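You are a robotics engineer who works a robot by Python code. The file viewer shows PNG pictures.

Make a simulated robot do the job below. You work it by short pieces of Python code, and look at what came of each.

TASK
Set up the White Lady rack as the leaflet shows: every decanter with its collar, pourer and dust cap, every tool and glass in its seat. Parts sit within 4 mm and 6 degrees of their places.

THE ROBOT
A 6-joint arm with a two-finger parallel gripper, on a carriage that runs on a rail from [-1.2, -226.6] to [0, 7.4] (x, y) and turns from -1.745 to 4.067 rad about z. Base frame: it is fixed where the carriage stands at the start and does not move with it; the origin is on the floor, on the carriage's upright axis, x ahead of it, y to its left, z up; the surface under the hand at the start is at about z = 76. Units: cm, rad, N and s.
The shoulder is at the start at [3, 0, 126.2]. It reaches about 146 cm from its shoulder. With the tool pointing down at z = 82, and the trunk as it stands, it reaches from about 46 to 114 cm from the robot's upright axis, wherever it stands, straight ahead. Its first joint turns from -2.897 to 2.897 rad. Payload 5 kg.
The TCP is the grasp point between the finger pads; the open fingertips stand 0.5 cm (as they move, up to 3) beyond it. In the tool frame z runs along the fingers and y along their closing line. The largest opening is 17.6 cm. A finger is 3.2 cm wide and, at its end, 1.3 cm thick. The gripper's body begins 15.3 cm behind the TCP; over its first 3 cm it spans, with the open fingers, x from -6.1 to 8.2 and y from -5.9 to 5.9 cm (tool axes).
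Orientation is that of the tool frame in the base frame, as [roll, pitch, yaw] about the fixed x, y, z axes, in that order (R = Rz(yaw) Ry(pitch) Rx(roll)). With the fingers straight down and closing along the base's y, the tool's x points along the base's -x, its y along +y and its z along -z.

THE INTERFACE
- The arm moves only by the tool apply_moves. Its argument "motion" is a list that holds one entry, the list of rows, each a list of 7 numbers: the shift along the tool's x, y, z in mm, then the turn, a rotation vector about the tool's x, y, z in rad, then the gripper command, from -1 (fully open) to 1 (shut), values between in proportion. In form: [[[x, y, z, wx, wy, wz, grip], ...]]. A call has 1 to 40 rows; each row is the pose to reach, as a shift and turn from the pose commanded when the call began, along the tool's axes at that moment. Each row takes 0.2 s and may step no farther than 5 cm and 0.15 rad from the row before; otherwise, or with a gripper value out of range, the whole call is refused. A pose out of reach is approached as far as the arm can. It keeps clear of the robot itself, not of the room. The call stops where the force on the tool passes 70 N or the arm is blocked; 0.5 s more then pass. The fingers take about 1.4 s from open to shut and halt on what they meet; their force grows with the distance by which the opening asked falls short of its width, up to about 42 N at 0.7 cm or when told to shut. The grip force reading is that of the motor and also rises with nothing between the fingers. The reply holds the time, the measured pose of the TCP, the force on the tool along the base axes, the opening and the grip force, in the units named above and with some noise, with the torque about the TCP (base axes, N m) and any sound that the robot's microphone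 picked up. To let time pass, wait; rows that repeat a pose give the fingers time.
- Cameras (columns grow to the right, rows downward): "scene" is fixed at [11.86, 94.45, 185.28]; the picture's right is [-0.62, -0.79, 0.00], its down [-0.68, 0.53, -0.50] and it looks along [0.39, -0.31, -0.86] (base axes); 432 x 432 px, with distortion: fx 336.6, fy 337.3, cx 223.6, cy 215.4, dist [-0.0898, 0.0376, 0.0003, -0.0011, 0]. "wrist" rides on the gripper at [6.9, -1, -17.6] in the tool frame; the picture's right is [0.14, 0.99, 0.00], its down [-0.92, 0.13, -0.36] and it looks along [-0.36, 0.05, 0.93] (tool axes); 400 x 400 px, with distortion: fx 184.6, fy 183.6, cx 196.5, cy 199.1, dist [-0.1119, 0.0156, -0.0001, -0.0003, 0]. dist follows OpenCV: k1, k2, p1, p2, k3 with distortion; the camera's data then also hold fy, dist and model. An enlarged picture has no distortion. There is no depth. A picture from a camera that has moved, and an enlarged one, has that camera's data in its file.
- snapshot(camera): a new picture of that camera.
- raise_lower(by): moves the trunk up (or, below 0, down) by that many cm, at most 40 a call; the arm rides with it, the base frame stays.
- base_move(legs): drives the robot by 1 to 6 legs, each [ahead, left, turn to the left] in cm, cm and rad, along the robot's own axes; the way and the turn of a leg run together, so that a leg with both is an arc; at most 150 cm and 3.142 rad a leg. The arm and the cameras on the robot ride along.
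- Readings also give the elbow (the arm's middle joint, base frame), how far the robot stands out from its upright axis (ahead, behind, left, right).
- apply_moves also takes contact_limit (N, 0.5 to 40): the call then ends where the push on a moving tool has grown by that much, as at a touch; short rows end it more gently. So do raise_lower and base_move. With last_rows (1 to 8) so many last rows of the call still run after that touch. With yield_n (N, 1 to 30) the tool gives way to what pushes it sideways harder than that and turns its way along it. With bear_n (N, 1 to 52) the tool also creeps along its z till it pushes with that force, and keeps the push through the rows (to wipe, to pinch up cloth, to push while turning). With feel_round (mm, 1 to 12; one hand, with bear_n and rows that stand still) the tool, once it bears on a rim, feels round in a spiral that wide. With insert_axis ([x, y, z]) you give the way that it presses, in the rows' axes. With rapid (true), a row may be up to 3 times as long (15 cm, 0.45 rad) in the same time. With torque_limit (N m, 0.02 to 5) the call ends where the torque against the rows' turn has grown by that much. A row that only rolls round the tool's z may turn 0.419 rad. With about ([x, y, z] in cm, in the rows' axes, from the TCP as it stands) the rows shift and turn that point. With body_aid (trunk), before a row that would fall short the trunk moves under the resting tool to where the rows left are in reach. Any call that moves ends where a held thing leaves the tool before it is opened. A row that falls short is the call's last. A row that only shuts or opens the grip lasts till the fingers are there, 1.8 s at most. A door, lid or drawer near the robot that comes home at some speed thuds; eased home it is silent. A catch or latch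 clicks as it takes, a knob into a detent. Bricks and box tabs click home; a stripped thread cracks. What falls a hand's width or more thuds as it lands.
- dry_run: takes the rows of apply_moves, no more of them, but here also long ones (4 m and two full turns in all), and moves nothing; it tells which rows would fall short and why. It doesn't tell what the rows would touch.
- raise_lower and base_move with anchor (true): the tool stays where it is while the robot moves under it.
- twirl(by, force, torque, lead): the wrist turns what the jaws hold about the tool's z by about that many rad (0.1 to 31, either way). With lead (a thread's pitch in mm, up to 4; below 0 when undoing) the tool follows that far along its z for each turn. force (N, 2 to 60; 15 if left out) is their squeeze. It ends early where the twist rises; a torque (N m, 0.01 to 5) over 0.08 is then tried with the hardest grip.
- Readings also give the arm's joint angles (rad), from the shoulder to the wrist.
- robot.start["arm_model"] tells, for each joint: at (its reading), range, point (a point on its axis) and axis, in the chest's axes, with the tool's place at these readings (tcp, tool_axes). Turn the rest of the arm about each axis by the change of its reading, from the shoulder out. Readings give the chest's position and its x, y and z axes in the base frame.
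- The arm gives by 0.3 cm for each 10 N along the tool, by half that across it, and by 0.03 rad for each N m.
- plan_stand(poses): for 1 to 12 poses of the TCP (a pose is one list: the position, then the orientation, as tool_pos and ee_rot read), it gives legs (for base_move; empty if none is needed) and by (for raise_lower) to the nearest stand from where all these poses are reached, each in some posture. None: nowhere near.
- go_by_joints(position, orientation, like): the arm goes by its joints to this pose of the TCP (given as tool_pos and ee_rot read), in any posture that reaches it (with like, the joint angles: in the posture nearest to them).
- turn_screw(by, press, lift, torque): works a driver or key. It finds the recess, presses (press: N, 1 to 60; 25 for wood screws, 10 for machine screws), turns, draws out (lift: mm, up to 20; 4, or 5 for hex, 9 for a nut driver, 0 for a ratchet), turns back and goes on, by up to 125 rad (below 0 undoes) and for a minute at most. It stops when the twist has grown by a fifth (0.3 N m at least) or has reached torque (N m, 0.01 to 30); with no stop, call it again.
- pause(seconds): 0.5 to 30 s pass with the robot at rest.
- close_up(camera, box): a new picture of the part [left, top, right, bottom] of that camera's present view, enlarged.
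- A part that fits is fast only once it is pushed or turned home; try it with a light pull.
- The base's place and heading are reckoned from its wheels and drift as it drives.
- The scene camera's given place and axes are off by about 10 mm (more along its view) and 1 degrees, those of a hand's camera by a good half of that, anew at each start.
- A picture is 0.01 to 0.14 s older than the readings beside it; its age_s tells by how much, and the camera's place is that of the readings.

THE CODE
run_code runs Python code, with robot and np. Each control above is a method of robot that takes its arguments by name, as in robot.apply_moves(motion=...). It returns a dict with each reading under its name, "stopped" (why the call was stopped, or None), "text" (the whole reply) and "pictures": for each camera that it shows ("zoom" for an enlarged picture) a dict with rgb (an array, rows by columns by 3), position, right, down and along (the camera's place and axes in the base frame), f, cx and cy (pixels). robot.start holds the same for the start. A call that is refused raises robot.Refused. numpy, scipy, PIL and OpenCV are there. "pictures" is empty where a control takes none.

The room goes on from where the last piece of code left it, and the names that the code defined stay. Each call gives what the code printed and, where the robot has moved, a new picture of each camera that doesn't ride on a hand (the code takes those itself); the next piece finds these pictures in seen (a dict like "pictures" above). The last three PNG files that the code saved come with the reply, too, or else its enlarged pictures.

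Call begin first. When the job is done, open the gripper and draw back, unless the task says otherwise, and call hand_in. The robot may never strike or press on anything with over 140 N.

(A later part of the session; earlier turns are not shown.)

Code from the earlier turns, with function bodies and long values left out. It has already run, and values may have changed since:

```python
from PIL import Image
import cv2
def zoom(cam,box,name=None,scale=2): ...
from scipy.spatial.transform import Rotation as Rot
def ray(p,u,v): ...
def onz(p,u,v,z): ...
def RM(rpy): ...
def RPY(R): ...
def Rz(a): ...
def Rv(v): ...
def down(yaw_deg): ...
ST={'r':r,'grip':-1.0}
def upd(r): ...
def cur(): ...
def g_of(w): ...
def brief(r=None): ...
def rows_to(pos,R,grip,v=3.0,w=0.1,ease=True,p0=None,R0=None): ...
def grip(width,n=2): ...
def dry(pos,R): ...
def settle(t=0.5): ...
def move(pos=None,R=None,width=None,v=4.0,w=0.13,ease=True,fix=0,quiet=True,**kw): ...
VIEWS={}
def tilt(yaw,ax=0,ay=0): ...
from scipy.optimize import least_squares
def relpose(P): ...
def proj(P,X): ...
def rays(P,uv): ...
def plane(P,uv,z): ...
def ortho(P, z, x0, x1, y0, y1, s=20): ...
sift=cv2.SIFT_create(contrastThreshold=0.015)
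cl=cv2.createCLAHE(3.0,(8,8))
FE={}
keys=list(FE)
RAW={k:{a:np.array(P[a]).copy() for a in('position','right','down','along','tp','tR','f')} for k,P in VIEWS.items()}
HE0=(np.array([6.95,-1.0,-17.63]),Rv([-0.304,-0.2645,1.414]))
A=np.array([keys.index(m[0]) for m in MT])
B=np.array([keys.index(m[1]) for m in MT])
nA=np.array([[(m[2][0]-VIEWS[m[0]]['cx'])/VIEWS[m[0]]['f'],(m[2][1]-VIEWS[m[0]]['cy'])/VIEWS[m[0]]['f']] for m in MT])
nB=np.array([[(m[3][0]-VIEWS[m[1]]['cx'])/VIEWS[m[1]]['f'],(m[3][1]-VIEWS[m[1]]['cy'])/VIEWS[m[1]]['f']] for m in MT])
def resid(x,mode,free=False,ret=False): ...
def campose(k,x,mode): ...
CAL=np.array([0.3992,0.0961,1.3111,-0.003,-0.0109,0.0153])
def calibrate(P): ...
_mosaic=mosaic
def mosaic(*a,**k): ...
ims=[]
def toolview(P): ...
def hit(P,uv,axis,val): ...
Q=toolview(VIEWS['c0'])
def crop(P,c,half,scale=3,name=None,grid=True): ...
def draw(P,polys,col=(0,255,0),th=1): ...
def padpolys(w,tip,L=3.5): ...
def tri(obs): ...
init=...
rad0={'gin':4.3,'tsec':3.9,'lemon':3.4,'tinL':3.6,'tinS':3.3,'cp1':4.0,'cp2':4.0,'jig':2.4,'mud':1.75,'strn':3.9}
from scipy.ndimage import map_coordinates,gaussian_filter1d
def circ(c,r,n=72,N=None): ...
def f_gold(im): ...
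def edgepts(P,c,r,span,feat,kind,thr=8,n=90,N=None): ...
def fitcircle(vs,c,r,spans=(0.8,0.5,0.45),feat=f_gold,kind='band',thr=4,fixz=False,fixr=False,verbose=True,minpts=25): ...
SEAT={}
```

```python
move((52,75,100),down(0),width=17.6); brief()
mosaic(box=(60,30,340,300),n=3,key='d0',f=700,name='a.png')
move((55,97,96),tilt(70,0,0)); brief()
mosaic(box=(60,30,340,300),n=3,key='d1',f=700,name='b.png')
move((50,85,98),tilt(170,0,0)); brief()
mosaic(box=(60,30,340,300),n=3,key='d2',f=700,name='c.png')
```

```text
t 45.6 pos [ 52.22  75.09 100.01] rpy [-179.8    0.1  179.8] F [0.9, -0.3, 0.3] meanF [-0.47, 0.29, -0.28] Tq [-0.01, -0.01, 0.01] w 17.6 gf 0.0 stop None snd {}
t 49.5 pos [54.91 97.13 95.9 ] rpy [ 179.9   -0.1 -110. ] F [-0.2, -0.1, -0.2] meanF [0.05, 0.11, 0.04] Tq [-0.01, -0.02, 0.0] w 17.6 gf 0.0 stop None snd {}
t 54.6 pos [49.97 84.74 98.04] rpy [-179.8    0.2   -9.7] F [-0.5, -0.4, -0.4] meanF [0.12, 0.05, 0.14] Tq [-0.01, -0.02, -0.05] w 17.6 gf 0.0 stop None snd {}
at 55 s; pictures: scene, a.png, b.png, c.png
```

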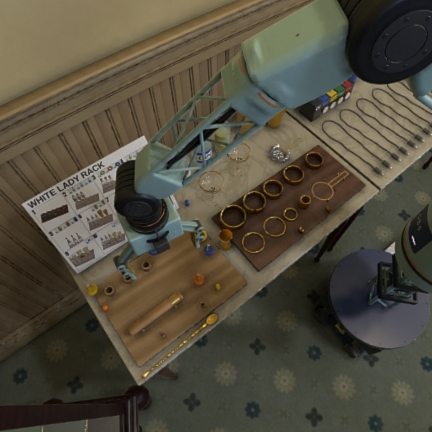

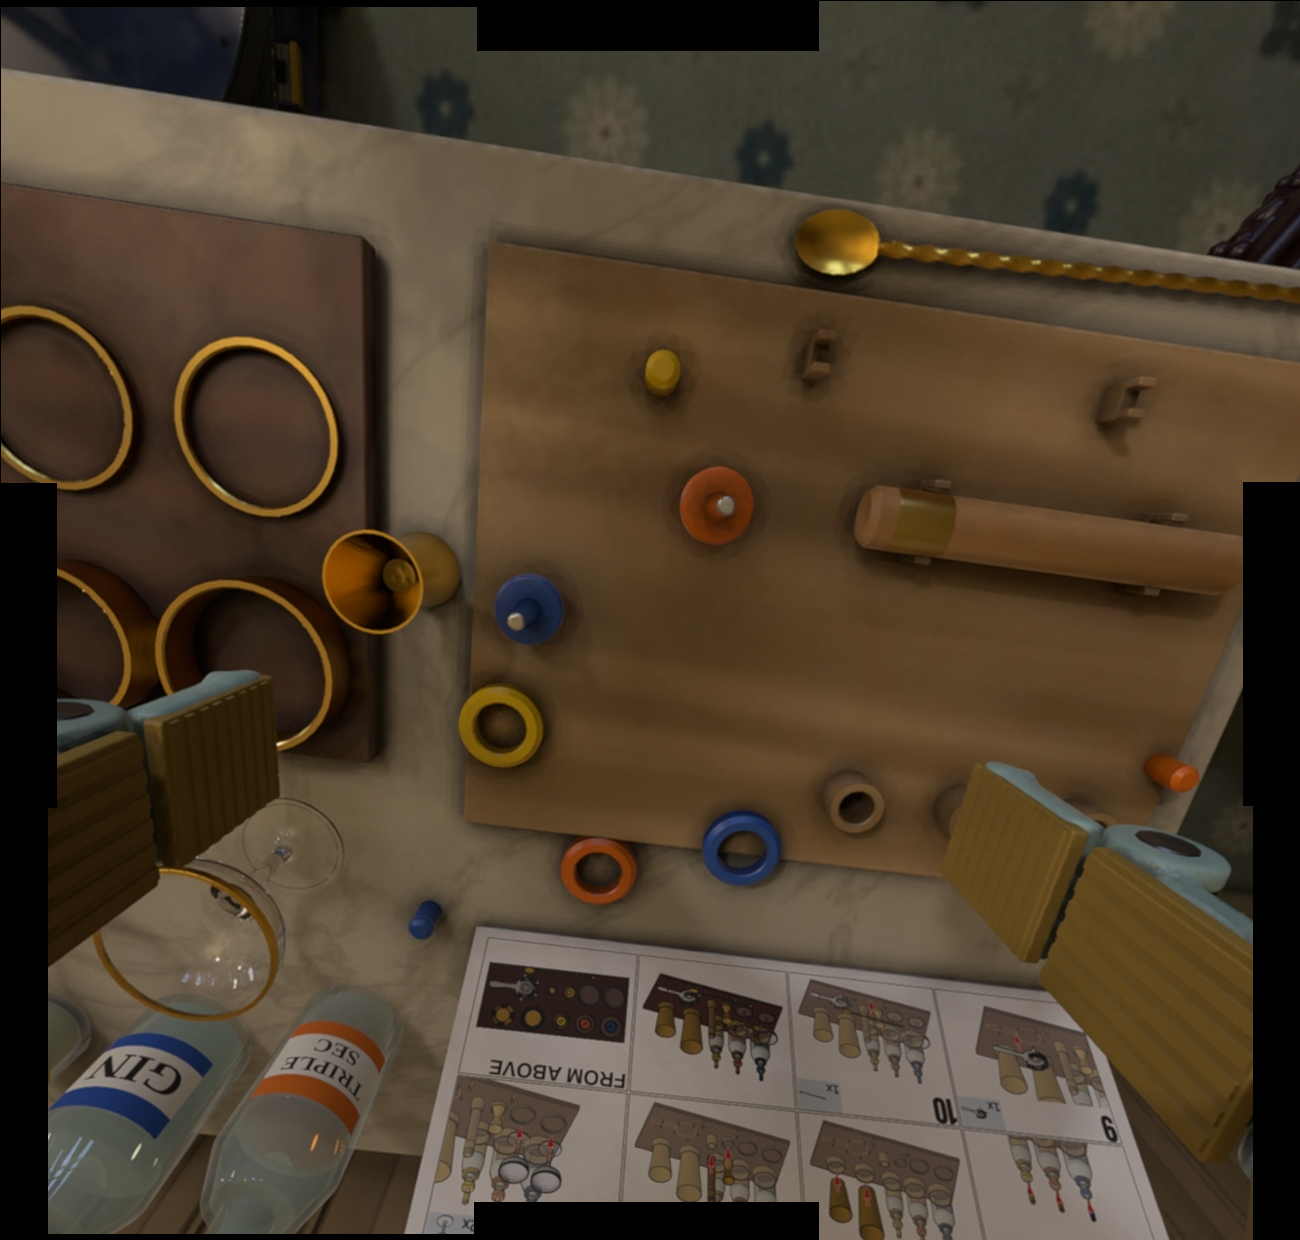

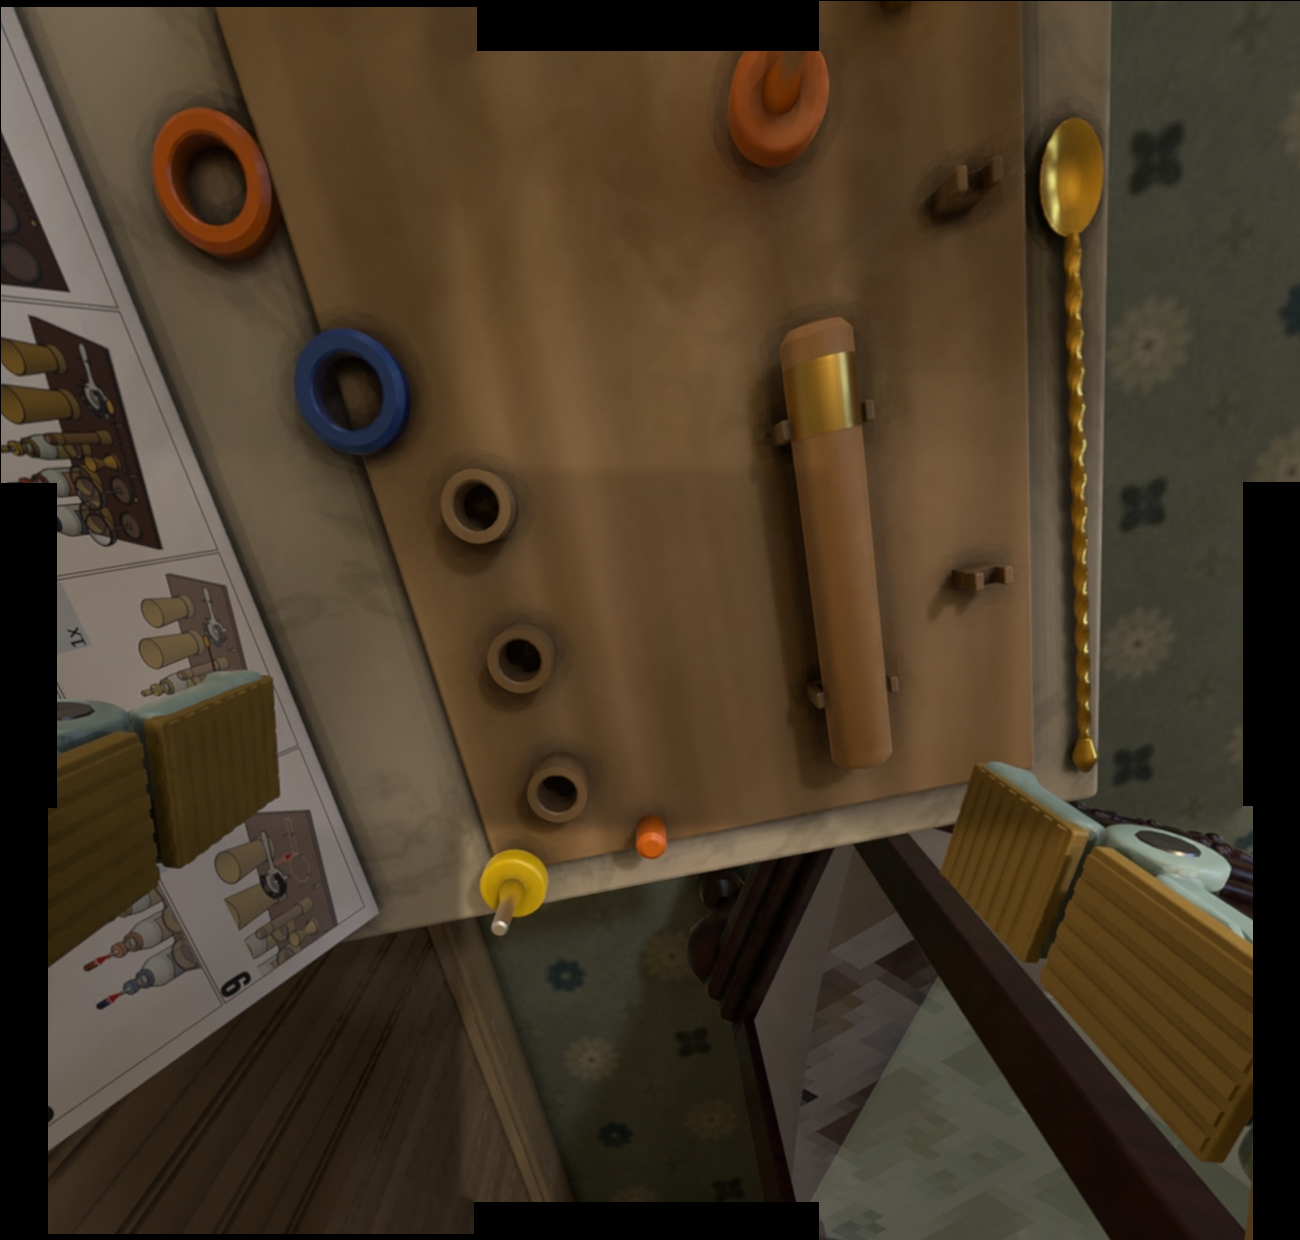

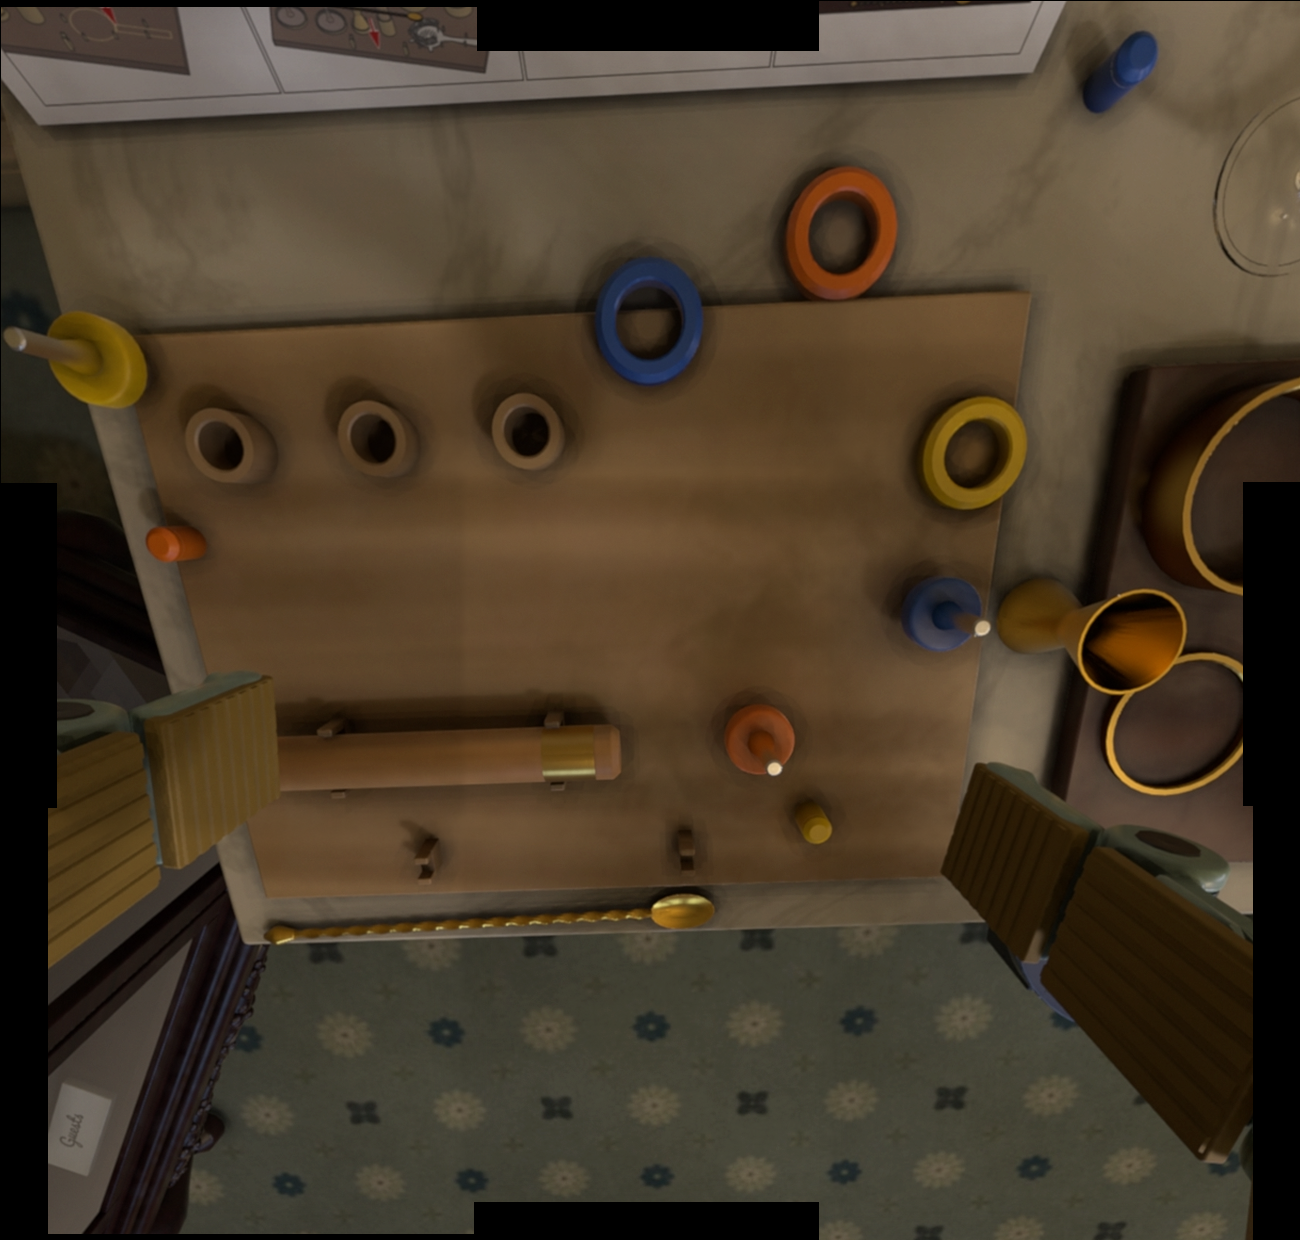

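```python
obs={'board BR':[('d0',(465,819)),('d2',(1030,292)),('c4',(563,604)),('c6',(1071,617))],
'board FR':[('d0',(490,243)),('c4',(848,10)),('c6',(923,262))],
'board FL':[('d1',(1032,767)),('d2',(265,897)),('c4',(1278,465))],
'ospout':[('d0',(725,505)),('d2',(774,768)),('c4',(974,388))],
'bspout':[('d0',(516,621)),('d2',(982,627)),('c4',(771,421))],
'yspout':[('d1',(499,928)),('d2',(14,339))],
'ycap':[('d0',(662,369)),('d2',(818,831)),('c4',(945,232))],
'ocap':[('d0',(1185,777)),('d1',(651,845)),('d2',(160,544)),('c4',(1083,716))],
'bcap':[('d0',(420,928)),('d2',(1139,51)),('c4',(483,702))],
'ycol':[('d0',(499,727)),('d2',(977,453)),('c4',(645,519))],
'ocol':[('d0',(598,873)),('d1',(208,177)),('d2',(843,229))],
'bcol':[('d0',(742,850)),('d1',(349,390)),('d2',(649,319))],
'jig':[('d0',(373,581)),('d2',(1132,641)),('c4',(668,320))],
'sock1':[('d0',(857,807)),('d1',(476,506)),('d2',(526,431))],
'spoon end':[('d1',(1086,772)),('d2',(265,936))],
'spoon tip':[('d0',(795,240)),('d1',(1075,118)),('d2',(714,910))],
'spoon neck':[('d0',(879,248)),('d1',(1073,235)),('d2',(651,913))],
'leaflet BR':[('d0',(476,927)),('d2',(1032,72)),('c4',(524,714))],
'leaflet BL':[('d1',(378,912)),('d2',(39,124))],
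'table FL':[('d1',(1097,793)),('d2',(246,944))],
}
PT={}
for k,o in obs.items():
    PT[k],e=tri(o); print(k,PT[k],e)
```

```text
board BR [64.73 66.13 76.93] [0.036, 0.163, 0.106, 0.091]
board FR [35.15 66.43 76.97] [0.076, 0.149, 0.073]
board FL [ 35.52 108.03  77.15] [0.064, 0.159, 0.103]
ospout [45.08 78.32 83.96] [0.012, 0.146, 0.136]
bspout [51.1  69.61 83.92] [0.048, 0.139, 0.144]
yspout [ 63.46 106.96  84.48] [0.097, 0.097]
ycap [39.59 74.98 79.48] [0.031, 0.159, 0.138]
ocap [ 56.05 107.15  78.97] [0.071, 0.161, 0.099, 0.121]
bcap [72.04 63.82 78.36] [0.038, 0.022, 0.047]
ycol [58.13 68.11 78.04] [0.032, 0.089, 0.079]
ocol [67.28 74.7  77.18] [0.022, 0.031, 0.039]
bcol [64.23 83.29 77.94] [0.019, 0.056, 0.053]
jig [50.11 63.15 83.99] [0.053, 0.063, 0.077]
sock1 [59.98 89.04 79.39] [0.019, 0.093, 0.106]
spoon end [ 31.89 109.61  75.87] [0.151, 0.151]
spoon tip [33.09 80.55 76.75] [0.175, 0.153, 0.156]
spoon neck [33.01 84.47 76.67] [0.067, 0.128, 0.166]
leaflet BR [72.54 67.04 76.62] [0.09, 0.191, 0.111]
leaflet BL [ 72.74 108.61  77.1 ] [0.112, 0.112]
table FL [ 31.16 111.18  75.62] [0.135, 0.135]
at 55 s; pictures: none, as the robot has not moved
```

```python
def rawof(P):
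    Q=P['raw']; Rc=np.array([Q['right'],Q['down'],Q['along']]).T; u,_,vt=np.linalg.svd(Rc); return Q['position'],u@vt
ks=[k for k in VIEWS if k[0] in 'cd']+['g9']
with np.printoptions(precision=3):
  for k in ks:
    P=VIEWS[k]; pc,Rc=rawof(P)
    print(k,P['tp'],'dpos world',pc-(P['tp']+P['tR']@HE0[0]),'drot world mrad',1000*Rot.from_matrix(Rc@(P['tR']@HE0[1]).T).as_rotvec())
def feats(k):
    P=VIEWS[k]
    o=ortho(P,77,25,95,-25,115,16); g=cl.apply(cv2.cvtColor(o,cv2.COLOR_RGB2GRAY))
    kp,de=sift.detectAndCompute(g,None)
    xy=np.array([(95-(q.pt[1]-.25)/16,115-(q.pt[0]-.25)/16,77) for q in kp]); FE[k]=(xy,proj(P,xy),de)
def matchall(ks):
    MT=[]
    for k in ks: feats(k)
    for i,a in enumerate(ks):
        for b in ks[i+1:]:
            m=cv2.BFMatcher().knnMatch(FE[a][2],FE[b][2],k=2); L=[]
            for x,y in m:
                if x.distance<0.75*y.distance and np.linalg.norm(FE[a][0][x.queryIdx]-FE[b][0][x.trainIdx])<4:
                    L.append((a,b,FE[a][1][x.queryIdx],FE[b][1][x.trainIdx]))
            if len(L)>150: L=[L[i] for i in np.random.permutation(len(L))[:150]]
            MT+=L
    return MT
MT=matchall(ks); print(len(MT))
def setup(MT,ks):
    global A,B,nA,nB,keys
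    keys=ks
    A=np.array([keys.index(m[0]) for m in MT]); B=np.array([keys.index(m[1]) for m in MT])
    nA=np.array([[(m[2][0]-VIEWS[m[0]]['cx'])/VIEWS[m[0]]['f'],(m[2][1]-VIEWS[m[0]]['cy'])/VIEWS[m[0]]['f']] for m in MT])
    nB=np.array([[(m[3][0]-VIEWS[m[1]]['cx'])/VIEWS[m[1]]['f'],(m[3][1]-VIEWS[m[1]]['cy'])/VIEWS[m[1]]['f']] for m in MT])
    for k in ks: RAW[k]=dict(VIEWS[k]['raw'],tp=VIEWS[k]['tp'],tR=VIEWS[k]['tR'])
setup(MT,ks)
for mode in[(0,0),(1,1),(0,1),(.5,1),(-.5,1),(0,2)]:
    f=lambda y: resid(np.r_[y,0],mode)
    s=least_squares(f,CAL,loss='cauchy',f_scale=1.0,x_scale=[1,1,1,.02,.02,.02])
    e,X=resid(np.r_[s.x,0],mode,ret=True)
    sel=(abs(e)<1)&(X[:,0]>66)&(X[:,0]<74)&(X[:,1]>0)&(X[:,1]<60)&(abs(X[:,2]-76)<2)
    with np.printoptions(precision=4): print(mode,s.x,round(s.cost),np.median(abs(e)),np.median(X[sel,2]),sel.sum())
for mode in[(0,1),(1,1)]:
    s2=least_squares(resid,np.r_[CAL,0,np.zeros(6*len(keys))],args=(mode,True),loss='cauchy',f_scale=0.7)
    e,X=resid(s2.x,mode,True,ret=True)
    with np.printoptions(precision=4): print(' free',s2.x[:7],np.median(abs(e)),np.mean(abs(e)<1)); print(s2.x[7:].reshape(-1,6)*[1,1,1,1000,1000,1000])
```

```text
c0 [ 53.92  34.97 108.1 ] dpos world [-0.22  -0.036 -0.061] drot world mrad [ 1.297 -2.208  1.357]
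c1 [ 54.95  42.02 103.95] dpos world [-0.02   0.039  0.016] drot world mrad [-1.939 -0.318 -0.387]
c2 [ 52.19  45.07 109.97] dpos world [-0.113 -0.017  0.008] drot world mrad [ 0.042  1.276 -1.047]
c3 [ 58.02  54.85 105.85] dpos world [-0.196  0.185  0.075] drot world mrad [0.082 0.265 0.204]
c4 [ 62.05  62.13 104.05] dpos world [-0.223 -0.072  0.097] drot world mrad [ 0.244  0.538 -0.805]
c5 [ 55.    24.97 103.94] dpos world [-0.163 -0.014 -0.02 ] drot world mrad [-0.482  0.313  1.313]
c6 [ 65.92  34.83 116.09] dpos world [-0.049 -0.092  0.044] drot world mrad [ 0.368  0.573 -0.737]
d0 [ 52.22  75.09 100.01] dpos world [-0.091  0.072  0.03 ] drot world mrad [ 0.809 -0.092  1.272]
d1 [54.91 97.13 95.9 ] dpos world [-0.281 -0.033  0.005] drot world mrad [ 0.689 -2.9   -1.659]
d2 [49.97 84.74 98.04] dpos world [-0.218  0.075  0.014] drot world mrad [-1.4    1.852 -0.559]
g9 [ 49.91  54.94 111.91] dpos world [-0.098  0.104 -0.064] drot world mrad [-0.867 -1.574  0.317]
3905
(0, 0) [ 0.4165  0.009   1.165  -0.0058 -0.0099  0.0122] 1685 0.7125609276301655 75.93062757159686 648
(1, 1) [ 0.4833 -0.0411  1.4441 -0.0043 -0.0105  0.0128] 1712 0.756510476639924 75.97587788216772 662
(0, 1) [ 0.4086  0.0713  1.225  -0.0038 -0.0102  0.0136] 1529 0.5754009350829546 76.35304772594857 704
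(0.5, 1) [ 0.4447  0.0214  1.3356 -0.004  -0.0103  0.013 ] 1515 0.588951664403605 76.13522324182654 710
(-0.5, 1) [ 0.3751  0.1004  1.0964 -0.0041 -0.0101  0.014 ] 1755 0.7331807442235863 76.47464569089678 591
(0, 2) [ 0.4072  0.066   1.2618 -0.0029 -0.0104  0.0145] 1935 0.7832510299211797 76.56198556003577 546
 free [ 0.4049  0.1936  1.0099 -0.0021 -0.0103  0.0139 -0.0009] 0.27727311123931064 0.8104993597951344
[[ 0.002   0.0253 -0.0342 -1.0805 -0.0229 -1.4672]
 [ 0.0562  0.027  -0.0407  0.8911  1.201   0.3755]
 [ 0.0019 -0.0608 -0.0317  1.4823  1.6559  1.0747]
 [ 0.0221  0.0212  0.0451 -0.4005  0.5888 -0.4717]
 [-0.0269 -0.019   0.0458  1.0267 -0.4619  1.5533]
 [-0.0651 -0.0241  0.0251 -0.3163 -0.4962 -0.1928]
 [-0.0018 -0.0367 -0.0008 -1.1361 -0.7821  2.6366]
 [ 0.0557 -0.0194  0.0054 -0.5814  1.3634 -0.765 ]
 [-0.1042 -0.002   0.0305 -1.7983 -0.6407 -0.3131]
 [ 0.011   0.0091 -0.0346  0.1647 -2.194  -0.8943]
 [ 0.0156  0.1108 -0.0077  1.0491 -0.4438 -0.0883]]
 free [ 0.4269  0.0898  1.2743 -0.0021 -0.0101  0.0132 -0.0008] 0.2773956002129176 0.8107554417413573
[[ 0.0803  0.0407  0.0421 -0.8797 -0.1726 -1.407 ]
 [-0.0406 -0.0025 -0.0397  0.9591  1.2707  0.4049]
 [-0.0198 -0.0038 -0.0183  1.5171  1.5411  1.1067]
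 [ 0.0082 -0.0642 -0.0247 -0.2454  0.5066 -0.4389]
 [ 0.0366 -0.016  -0.0472  1.0984 -0.2346  1.6041]
 [-0.0535 -0.0153  0.0613 -0.0912 -0.5985 -0.166 ]
 [ 0.0155  0.0419 -0.0373 -1.1642 -0.8735  2.6966]
 [-0.01   -0.0792 -0.003  -0.527   1.5165 -0.7905]
 [-0.0004  0.0587  0.0429 -1.5931 -1.0454 -0.2338]
 [ 0.0372 -0.0049 -0.0279  0.0975 -2.6696 -0.8612]
 [-0.0426  0.0307  0.0711  0.9175 -0.2953 -0.1915]]
at 55 s; pictures: none, as the robot has not moved
```

```python
CAL=np.array([0.42,0.08,1.2,-0.003,-0.0102,0.0135])
def calibrate(P):
    if 'raw' not in P: P['raw']={a:np.array(P[a]).copy() for a in('position','right','down','along')}
    if P['cam']!='wrist':
        if 'SCN' in globals():
            P['position']=SCN[0]; P['right'],P['down'],P['along']=SCN[1].T
        return P
    pc,Rc=rawof(P)
    p0=P['tp']+P['tR']@HE0[0]
    P['position']=p0+0.25*(pc-p0)+Rc@CAL[:3]
    P['right'],P['down'],P['along']=(Rc@Rv(CAL[3:6])).T
    return P
for P in VIEWS.values(): calibrate(P)
def probe(d,limit=3,step=0.15,**kw):
    # straight guarded move by world vector d
    p0,R0=cur(); d=np.array(d,float); n=int(min(40,max(1,np.ceil(np.linalg.norm(d)/step))))
    dl=R0.T@d*10
    rows=[[float(x) for x in dl*(i/n)]+[0,0,0,ST['grip']] for i in range(1,n+1)]
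    r=upd(robot.apply_moves(motion=[rows],contact_limit=limit,**kw)); ST['stop']=r['stopped']; ST['probe']=r
    settle(); 
    return r
move((54,88,90),down(20),width=0.3)
move((54,88,81.5))
r=probe((0,0,-3),3,0.1); print(r['text']); brief()
```

```text
t: 68.1
tool_pos: [54.03, 87.9, 79.61]
ee_rot: [-3.14, 0.001, -2.796]
wrist_force: [-0.5, 0.2, 0.0]
wrist_torque: [0.0, 0.01, 0.01]
grip_width: 0.0
grip_force: 29.0
joint angles: [-0.291, 1.178, 0.0, 1.293, -0.003, 0.672, 0.651]
elbow: [35.79, 60.32, 146.97]
joints allow a turn about the tool's z of: [2.269, -3.665]
trunk travel left (down, up): [-22.9, 12.1]
robot x, y, heading: [-0.09, 7.04, 0.699]
stands out: [100.3, 176.8, 39.4, 203.9]
chest position: [-0.01, 6.99, 126.27]
chest axes: [[0.764, 0.6452, 0.0], [-0.6452, 0.764, 0.0], [0.0, 0.0, 1.0]]
stopped in row 21: the force on the tool changed by as much as was asked; the commanded pose now lies on the row's line, as far along as the tool got
t 68.6 pos [54.02 87.9  79.61] rpy [-179.9    0.1 -160.2] F [-0.3, -0.1, 0.2] meanF [0.22, 0.39, -0.02] Tq [0.01, 0.01, -0.01] w 0.0 gf 29.6 stop None snd {}
at 69 s; pictures: scene
```

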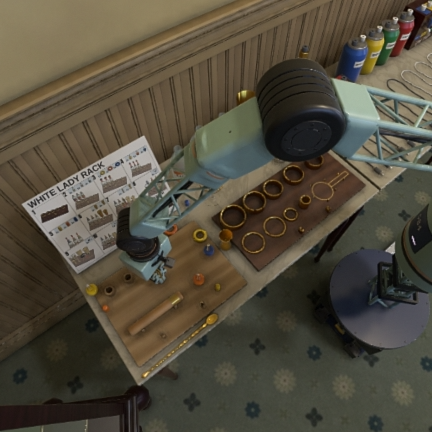

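```python
def nudge(d,n=1):
    p0,R0=cur(); dl=R0.T@np.array(d,float)*10
    rows=[[float(x) for x in dl*(i/n)]+[0,0,0,ST['grip']] for i in range(1,n+1)]
    r=upd(robot.apply_moves(motion=[rows])); settle(); return r
def F(): return np.array(ST['r'].get('mean force',ST['r']['wrist_force']))
for i in range(3):
    nudge((0,0,-0.05)); print(cur()[0],F())
TOUCH={}
for w in (1.4,3.0,4.5,7,9.5):
    move((54,88,81.2)); grip(w); settle()
    r=probe((0,0,-3),2,0.08); z1=r['tool_pos'][2]; print(w,ST['r']['grip_width'],r['stopped'] is not None,cur()[0],F())
    for i in range(2):
        nudge((0,0,-0.05)); print('   ',cur()[0],F())
move((54,88,84))
```

```text
[54.03 87.9  79.61] [-0.03  0.3  -0.07]
[54.03 87.9  79.61] [-0.13 -0.3   2.41]
[54.03 87.9  79.61] [ 0.57 -0.34  2.35]
1.4 1.4 True [53.95 87.97 79.79] [-0.25 -0.26  0.25]
    [53.95 87.97 79.79] [ 0.05 -0.03  0.12]
    [53.93 88.   79.86] [ 0.6  -0.52  2.73]
3.0 3.02 True [53.98 88.05 79.99] [0.2  0.12 0.13]
    [53.98 88.05 79.99] [ 0.13 -0.5  -0.28]
    [53.98 88.05 79.98] [-0.15 -0.31  2.15]
4.5 4.46 True [54.08 88.05 79.99] [-0.07  0.12  0.46]
    [54.08 88.05 79.99] [-0.09 -0.36  0.23]
    [54.09 88.05 79.98] [ 0.03 -0.28  2.13]
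7 7.0 True [53.97 87.92 79.85] [-0.31  0.23  0.25]
    [53.97 87.92 79.85] [-0.46 -0.1   0.3 ]
    [53.97 87.92 79.84] [ 0.26 -0.3   2.21]
9.5 9.49 True [54.   87.89 79.67] [-0.19 -0.15  0.12]
    [53.97 88.04 79.68] [ 0.56 -0.39  1.86]
    [53.97 88.04 79.68] [ 0.63 -0.57  2.87]
at 116 s; pictures: scene
```

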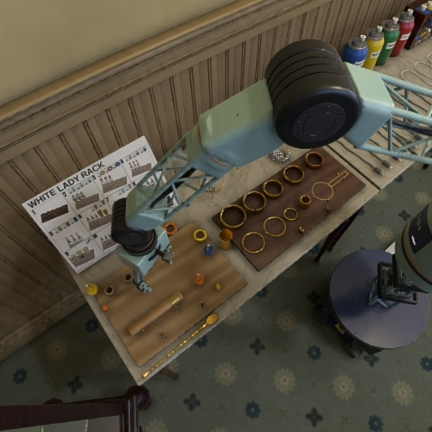

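```python
move((54,80,92),down(0),width=17.6)
def gray(p): return cv2.cvtColor(p['rgb'],cv2.COLOR_RGB2GRAY).astype(np.float32)
box=[150,90,230,170]
p0=zoom('wrist',box,'a.png'); t0,R0=cur(); cmd=0
for i in range(12):
    st=1.0 if i<8 else -1.0; cmd+=st
    upd(robot.apply_moves(motion=[[[0,st,0,0,0,0,-1.0]]])); settle()
    p=zoom('wrist',box); t,R=cur()
    wm=np.eye(2,3,dtype=np.float32); wm[0,2]=-cmd*2.9
    try: _,wm=cv2.findTransformECC(gray(p0),gray(p),wm,cv2.MOTION_TRANSLATION,(3,100,1e-6),None,5)
    except Exception as e: pass
    with np.printoptions(precision=3): print(cmd,'read',t-t0,'rot',1000*Rot.from_matrix(R@R0.T).as_rotvec(),'cam',p['position']-p0['position'],'px',wm[:,2], np.array(ST['r']['joint angles']))
print(p['f'])
```

```text
1.0 read [0.04 0.24 0.06] rot [-1.    -0.005  0.002] cam [-0.03  0.16 -0.03] px [-4.043 -1.438] [-0.241  0.963  0.     1.52   0.002  0.663  0.937]
2.0 read [0.04 0.24 0.06] rot [-1.    -0.005  0.002] cam [-0.04  0.16 -0.03] px [-4.105 -1.684] [-0.241  0.962  0.     1.52   0.002  0.663  0.937]
3.0 read [0.03 0.36 0.18] rot [-1.    -0.005  0.002] cam [-0.08  0.26  0.08] px [-8.973 -1.309] [-0.243  0.963  0.     1.517  0.002  0.667  0.939]
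4.0 read [0.03 0.36 0.18] rot [-1.    -0.005  0.002] cam [-0.08  0.26  0.08] px [-9.022 -1.34 ] [-0.243  0.962  0.     1.517  0.002  0.667  0.939]
5.0 read [0.13 0.37 0.12] rot [-1.    -0.005  0.002] cam [-0.08  0.53  0.08] px [-14.069  -1.346] [-0.244  0.963  0.     1.513  0.002  0.668  0.939]
6.0 read [0.01 0.58 0.14] rot [-1.    -0.005  0.002] cam [0.13 0.34 0.04] px [-16.771  -4.293] [-0.244  0.965  0.     1.511  0.002  0.67   0.939]
7.0 read [0.1  0.54 0.09] rot [-1.    -0.005  0.002] cam [0.01 0.61 0.06] px [-21.734  -4.322] [-0.244  0.965  0.     1.508  0.002  0.672  0.941]
8.0 read [0.1  0.78 0.15] rot [-1.    -0.005  0.002] cam [0.04 0.7  0.06] px [-26.595  -4.397] [-0.246  0.967  0.     1.504  0.002  0.674  0.941]
7.0 read [0.18 0.7  0.06] rot [  1.     -1.001 -10.187] cam [0.09 0.6  0.23] px [-24.302  -4.219] [-0.244  0.965  0.     1.508  0.002  0.67   0.949]
6.0 read [0.13 0.74 0.11] rot [  1.     -1.001 -10.187] cam [0.07 0.51 0.19] px [-21.466  -1.556] [-0.244  0.963  0.     1.511  0.002  0.668  0.948]
5.0 read [0.05 0.36 0.18] rot [  1.     -1.001 -10.187] cam [0.07 0.42 0.12] px [-16.422  -1.7  ] [-0.243  0.963  0.     1.515  0.002  0.667  0.948]
4.0 read [0.05 0.36 0.18] rot [  1.     -1.001 -10.187] cam [0.07 0.42 0.12] px [-16.486  -1.695] [-0.243  0.963  0.     1.515  0.002  0.667  0.948]
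859.7
at 130 s; pictures: scene, a.png
```

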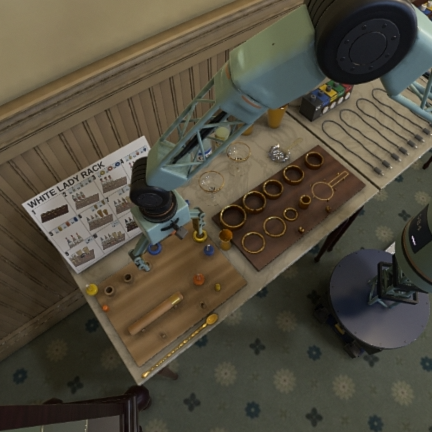

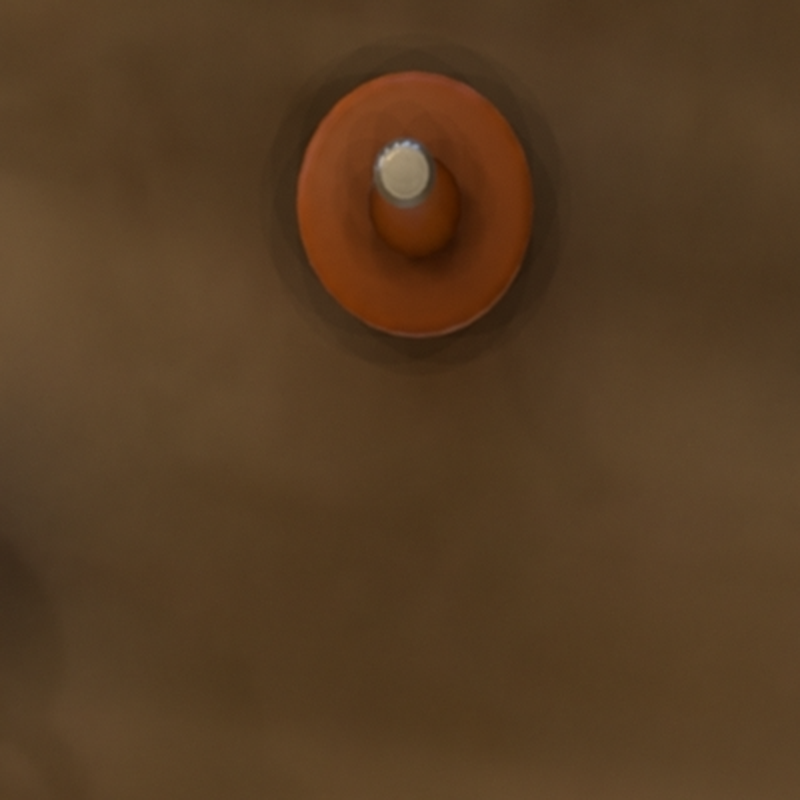

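```python
CMD={'p':cur()[0].copy(),'R':cur()[1].copy()}
LOG=[]
def run_rows(rows,filt=0.2,do_settle=True,**kw):
    p0,R0=CMD['p'].copy(),CMD['R'].copy()
    r=upd(robot.apply_moves(motion=[rows],**kw)); ST['stop']=r['stopped']; ST['mv']=r
    if do_settle: settle()
    pm,Rm=cur()
    last=np.array(rows[-1][:6]); pe=p0+R0@last[:3]/10; Re=R0@Rv(last[3:6])
    special=any(k in kw for k in('bear_n','yield_n','feel_round','about'))
    if special:
        CMD['p'],CMD['R']=pm,Rm
    elif r['stopped']:
        pts=np.array([[0]*6]+[x[:6] for x in rows],float); ss=np.linspace(0,len(rows),20*len(rows)+1)
        I=np.stack([np.interp(ss,np.arange(len(pts)),pts[:,j]) for j in range(6)],1)
        e=np.linalg.norm(p0+I[:,:3]@R0.T/10-pm,axis=1)+10*np.linalg.norm(I[:,3:]-Rot.from_matrix(R0.T@Rm).as_rotvec(),axis=1)
        j=e.argmin(); CMD['p']=p0+R0@I[j,:3]/10; CMD['R']=R0@Rv(I[j,3:])
        if np.linalg.norm(CMD['p']-pm)>0.4: CMD['p'],CMD['R']=pm,Rm
    else:
        CMD['p'],CMD['R']=pe,Re
        d=pm-pe; dr=Rot.from_matrix(Rm@Re.T).as_rotvec(); LOG.append(np.r_[d,dr])
        if np.linalg.norm(d)>0.6 or np.linalg.norm(dr)>0.04: print('OFF TARGET by',d,dr,r['text'][-250:])
        elif np.linalg.norm(last[:3])>20:
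            CMD['p']=pe+filt*d; CMD['R']=Rv(filt*dr)@Re
    if r['stopped'] and 'contact_limit' not in kw: print('STOPPED:',r['stopped'])
    snd=[l for l in r['text'].split('\n') if 'sound' in l or 'heard' in l or 'micro' in l]
    if snd: print('SOUND',snd)
    return r
def move(pos=None,R=None,width=None,v=4.0,w=0.13,ease=True,quiet=True,**kw):
    pos=CMD['p'].copy() if pos is None else np.array(pos,float); R=CMD['R'].copy() if R is None else R
    if width is not None: ST['grip']=g_of(width)
    while True:
        p0,R0=CMD['p'],CMD['R']
        rows=rows_to(pos,R,ST['grip'],v,w,ease,p0,R0); last=len(rows)<=40
        if not last:
            f=36/len(rows)
            rows=rows_to(p0+(pos-p0)*f,R0@Rv(Rot.from_matrix(R0.T@R).as_rotvec()*f),ST['grip'],v,w,ease,p0,R0)[:40]
        r=run_rows(rows,**kw)
        if r['stopped']:
            if 'contact_limit' not in kw: brief(); raise RuntimeError('stopped: '+r['stopped'])
            break
        if last: break
    if not quiet: brief()
    return r
def probe(d,limit=3,step=0.15,**kw):
    d=np.array(d,float); n=int(min(40,max(1,np.ceil(np.linalg.norm(d)/step)))); dl=CMD['R'].T@d*10
    return run_rows([[float(x) for x in dl*(i/n)]+[0,0,0,ST['grip']] for i in range(1,n+1)],filt=0,contact_limit=limit,**kw)
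def nudge(d,n=1,**kw):
    dl=CMD['R'].T@np.array(d,float)*10
    return run_rows([[float(x) for x in dl*(i/n)]+[0,0,0,ST['grip']] for i in range(1,n+1)],filt=0,**kw)
def grip(width,n=2):
    ST['grip']=g_of(width); return run_rows([[0,0,0,0,0,0,ST['grip']]]*n)
def tipoff(w): return float(np.interp(w,[0,1.4,3,4.5,7,9.5,12,15,17.6],[2.68,2.85,3.0,3.0,2.88,2.68,2.25,1.5,0.5]))
def dry(pos,R):
    return robot.dry_run(motion=[rows_to(pos,R,ST['grip'],12,0.4,False,CMD['p'],CMD['R'])])['text']
LT,e=tri([('c4',(524,714)),('d0',(476,927))]); 
move((60,84,96),tilt(0,0,-10)); print(CMD['R'][:,2])
move((64,84,92),tilt(0,0,-10)); brief()
P=mosaic(box=(60,170,340,380),n=4,m=3,key='L0',f=900)
Image.fromarray(P['rgb'][::-1,::-1]).save('a.png'); print(P['rgb'].shape)
```

```text
[ 0.17 -0.   -0.98]
t 132.7 pos [63.98 84.08 92.06] rpy [-179.8   10.  -179.6] F [0.4, -0.1, 0.1] meanF [0.2, -0.22, 0.08] Tq [0.0, -0.02, -0.03] w 17.56 gf 0.0 stop None snd {}
(1269, 1715, 3)
at 133 s; pictures: scene, a.png
```

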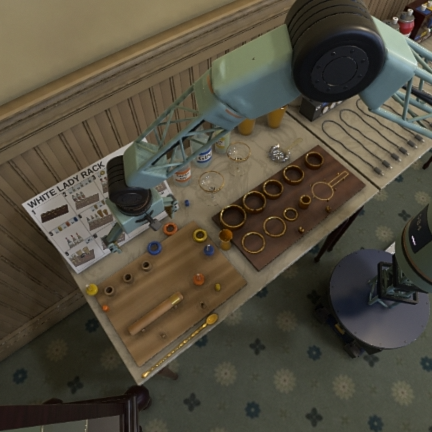

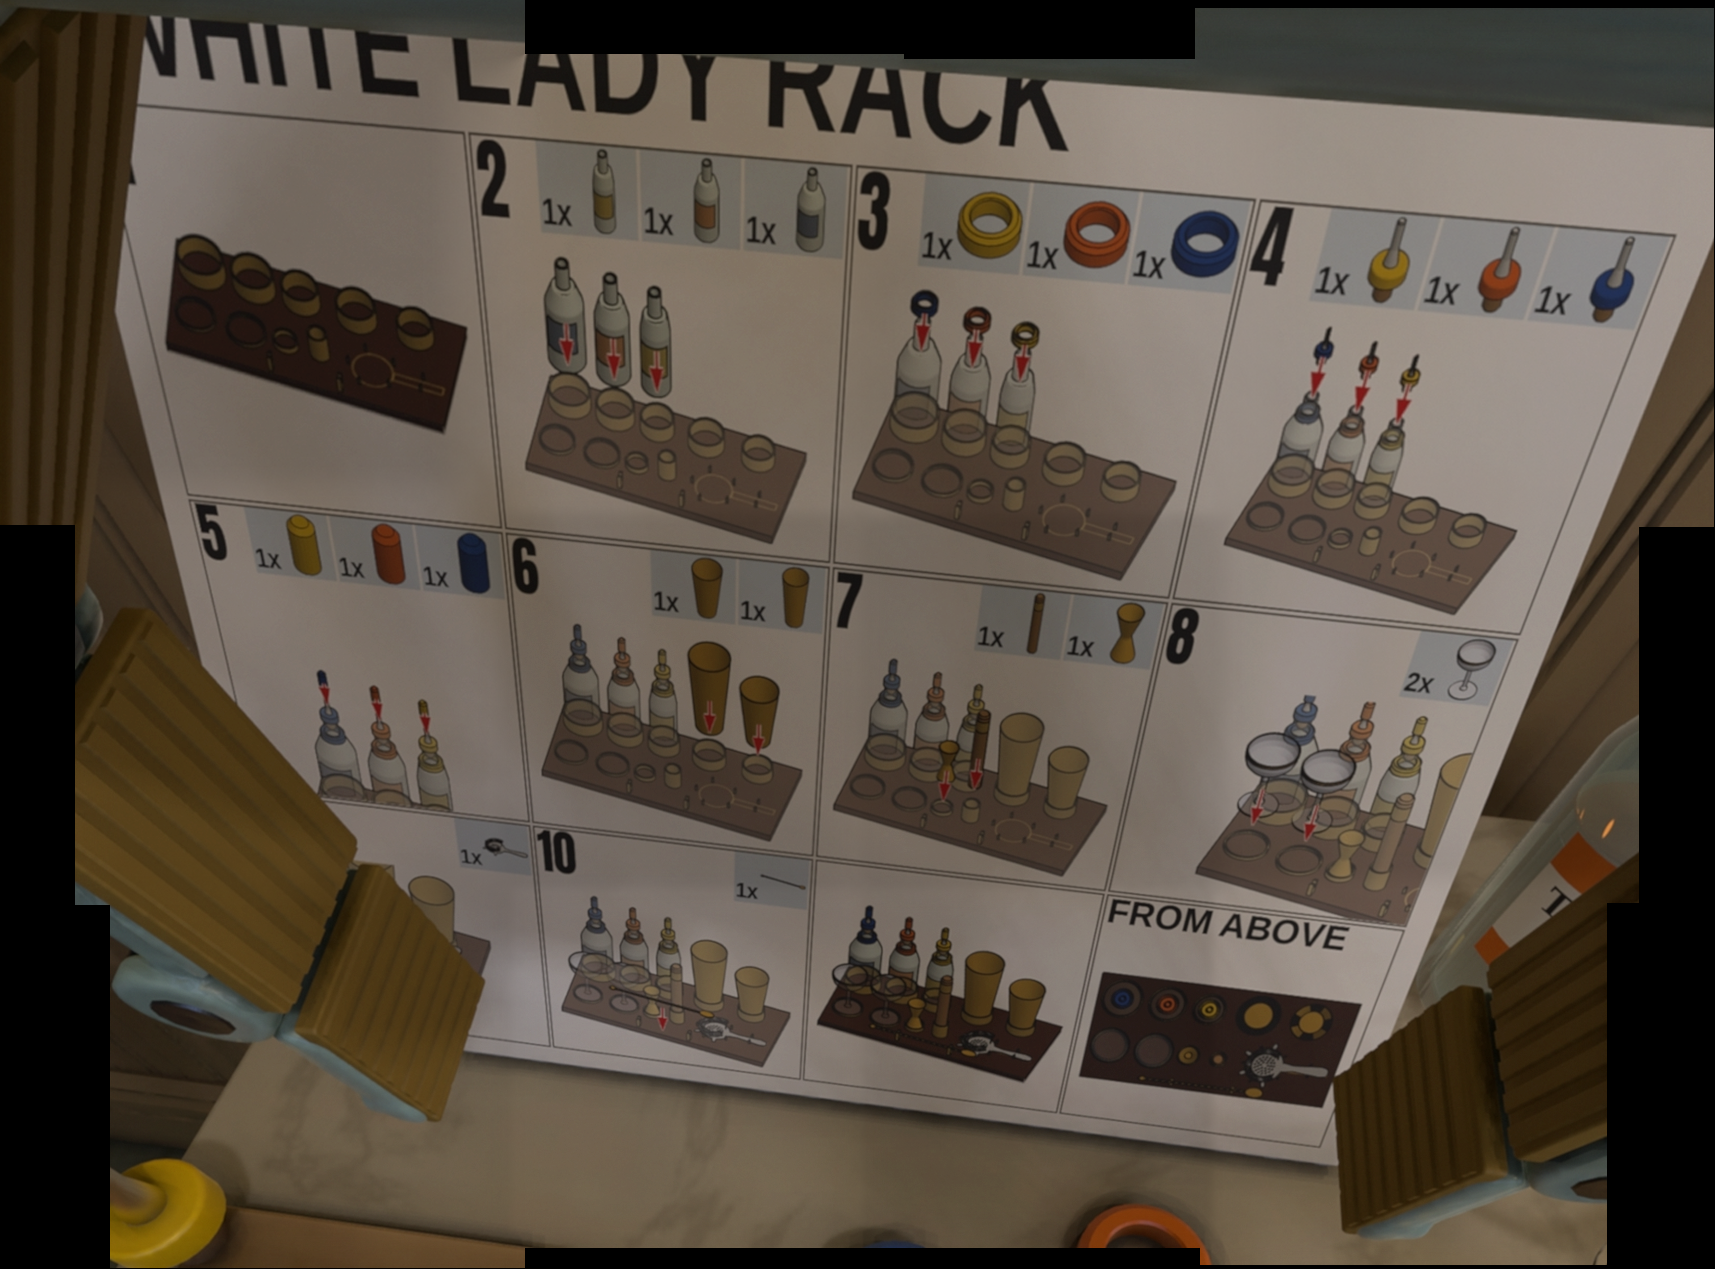

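```python
WK=np.array([[184.6,0,196.5],[0,183.6,199.1],[0,0,1]]); WD=np.array([-0.1119,0.0156,-0.0001,-0.0003,0])
def native(P,uv):
    n=np.array([[(uv[0]-P['cx'])/P['f'],(uv[1]-P['cy'])/P['f'],1.]])
    return cv2.projectPoints(n,np.zeros(3),np.zeros(3),WK,WD)[0][0,0]
def campose_now():
    tp,tR=cur(); Rc=tR@HE0[1]
    Q={'position':tp+tR@HE0[0]+Rc@CAL[:3],'f':1.,'cx':0.,'cy':0.}; Q['right'],Q['down'],Q['along']=(Rc@Rv(CAL[3:6])).T
    return Q
def boxat(c,half):
    c=np.clip(c,half,400-half); return (c[0]-half,c[1]-half,c[0]+half,c[1]+half)
def look(X,half=32,n=1,key=None,name=None,f=None):
    Q=campose_now(); c=native(Q,proj(Q,np.array(X,float))[0])
    return mosaic(box=boxat(c,half),n=n,key=key,name=name,f=f)
def save(im,name,scale=1,gamma=0.75):
    if isinstance(im,dict): im=im['rgb']
    im=(255*(im/255.)**gamma).astype(np.uint8)
    if scale!=1: im=cv2.resize(im,None,fx=scale,fy=scale,interpolation=cv2.INTER_CUBIC)
    Image.fromarray(im).save(name)
P=VIEWS['L0']; H,W=P['rgb'].shape[:2]
for nm,c in(('a',(1220,1040)),('b',(940,1000)),('c',(620,300))):
    Q=mosaic(box=boxat(native(P,(W-1-c[0],H-1-c[1])),31),n=2,key='L'+nm,f=2400)
    save(Q['rgb'][::-1,::-1],nm+'.png',1,0.6)
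```

```text
at 133 s; pictures: a.png, b.png, c.png
```

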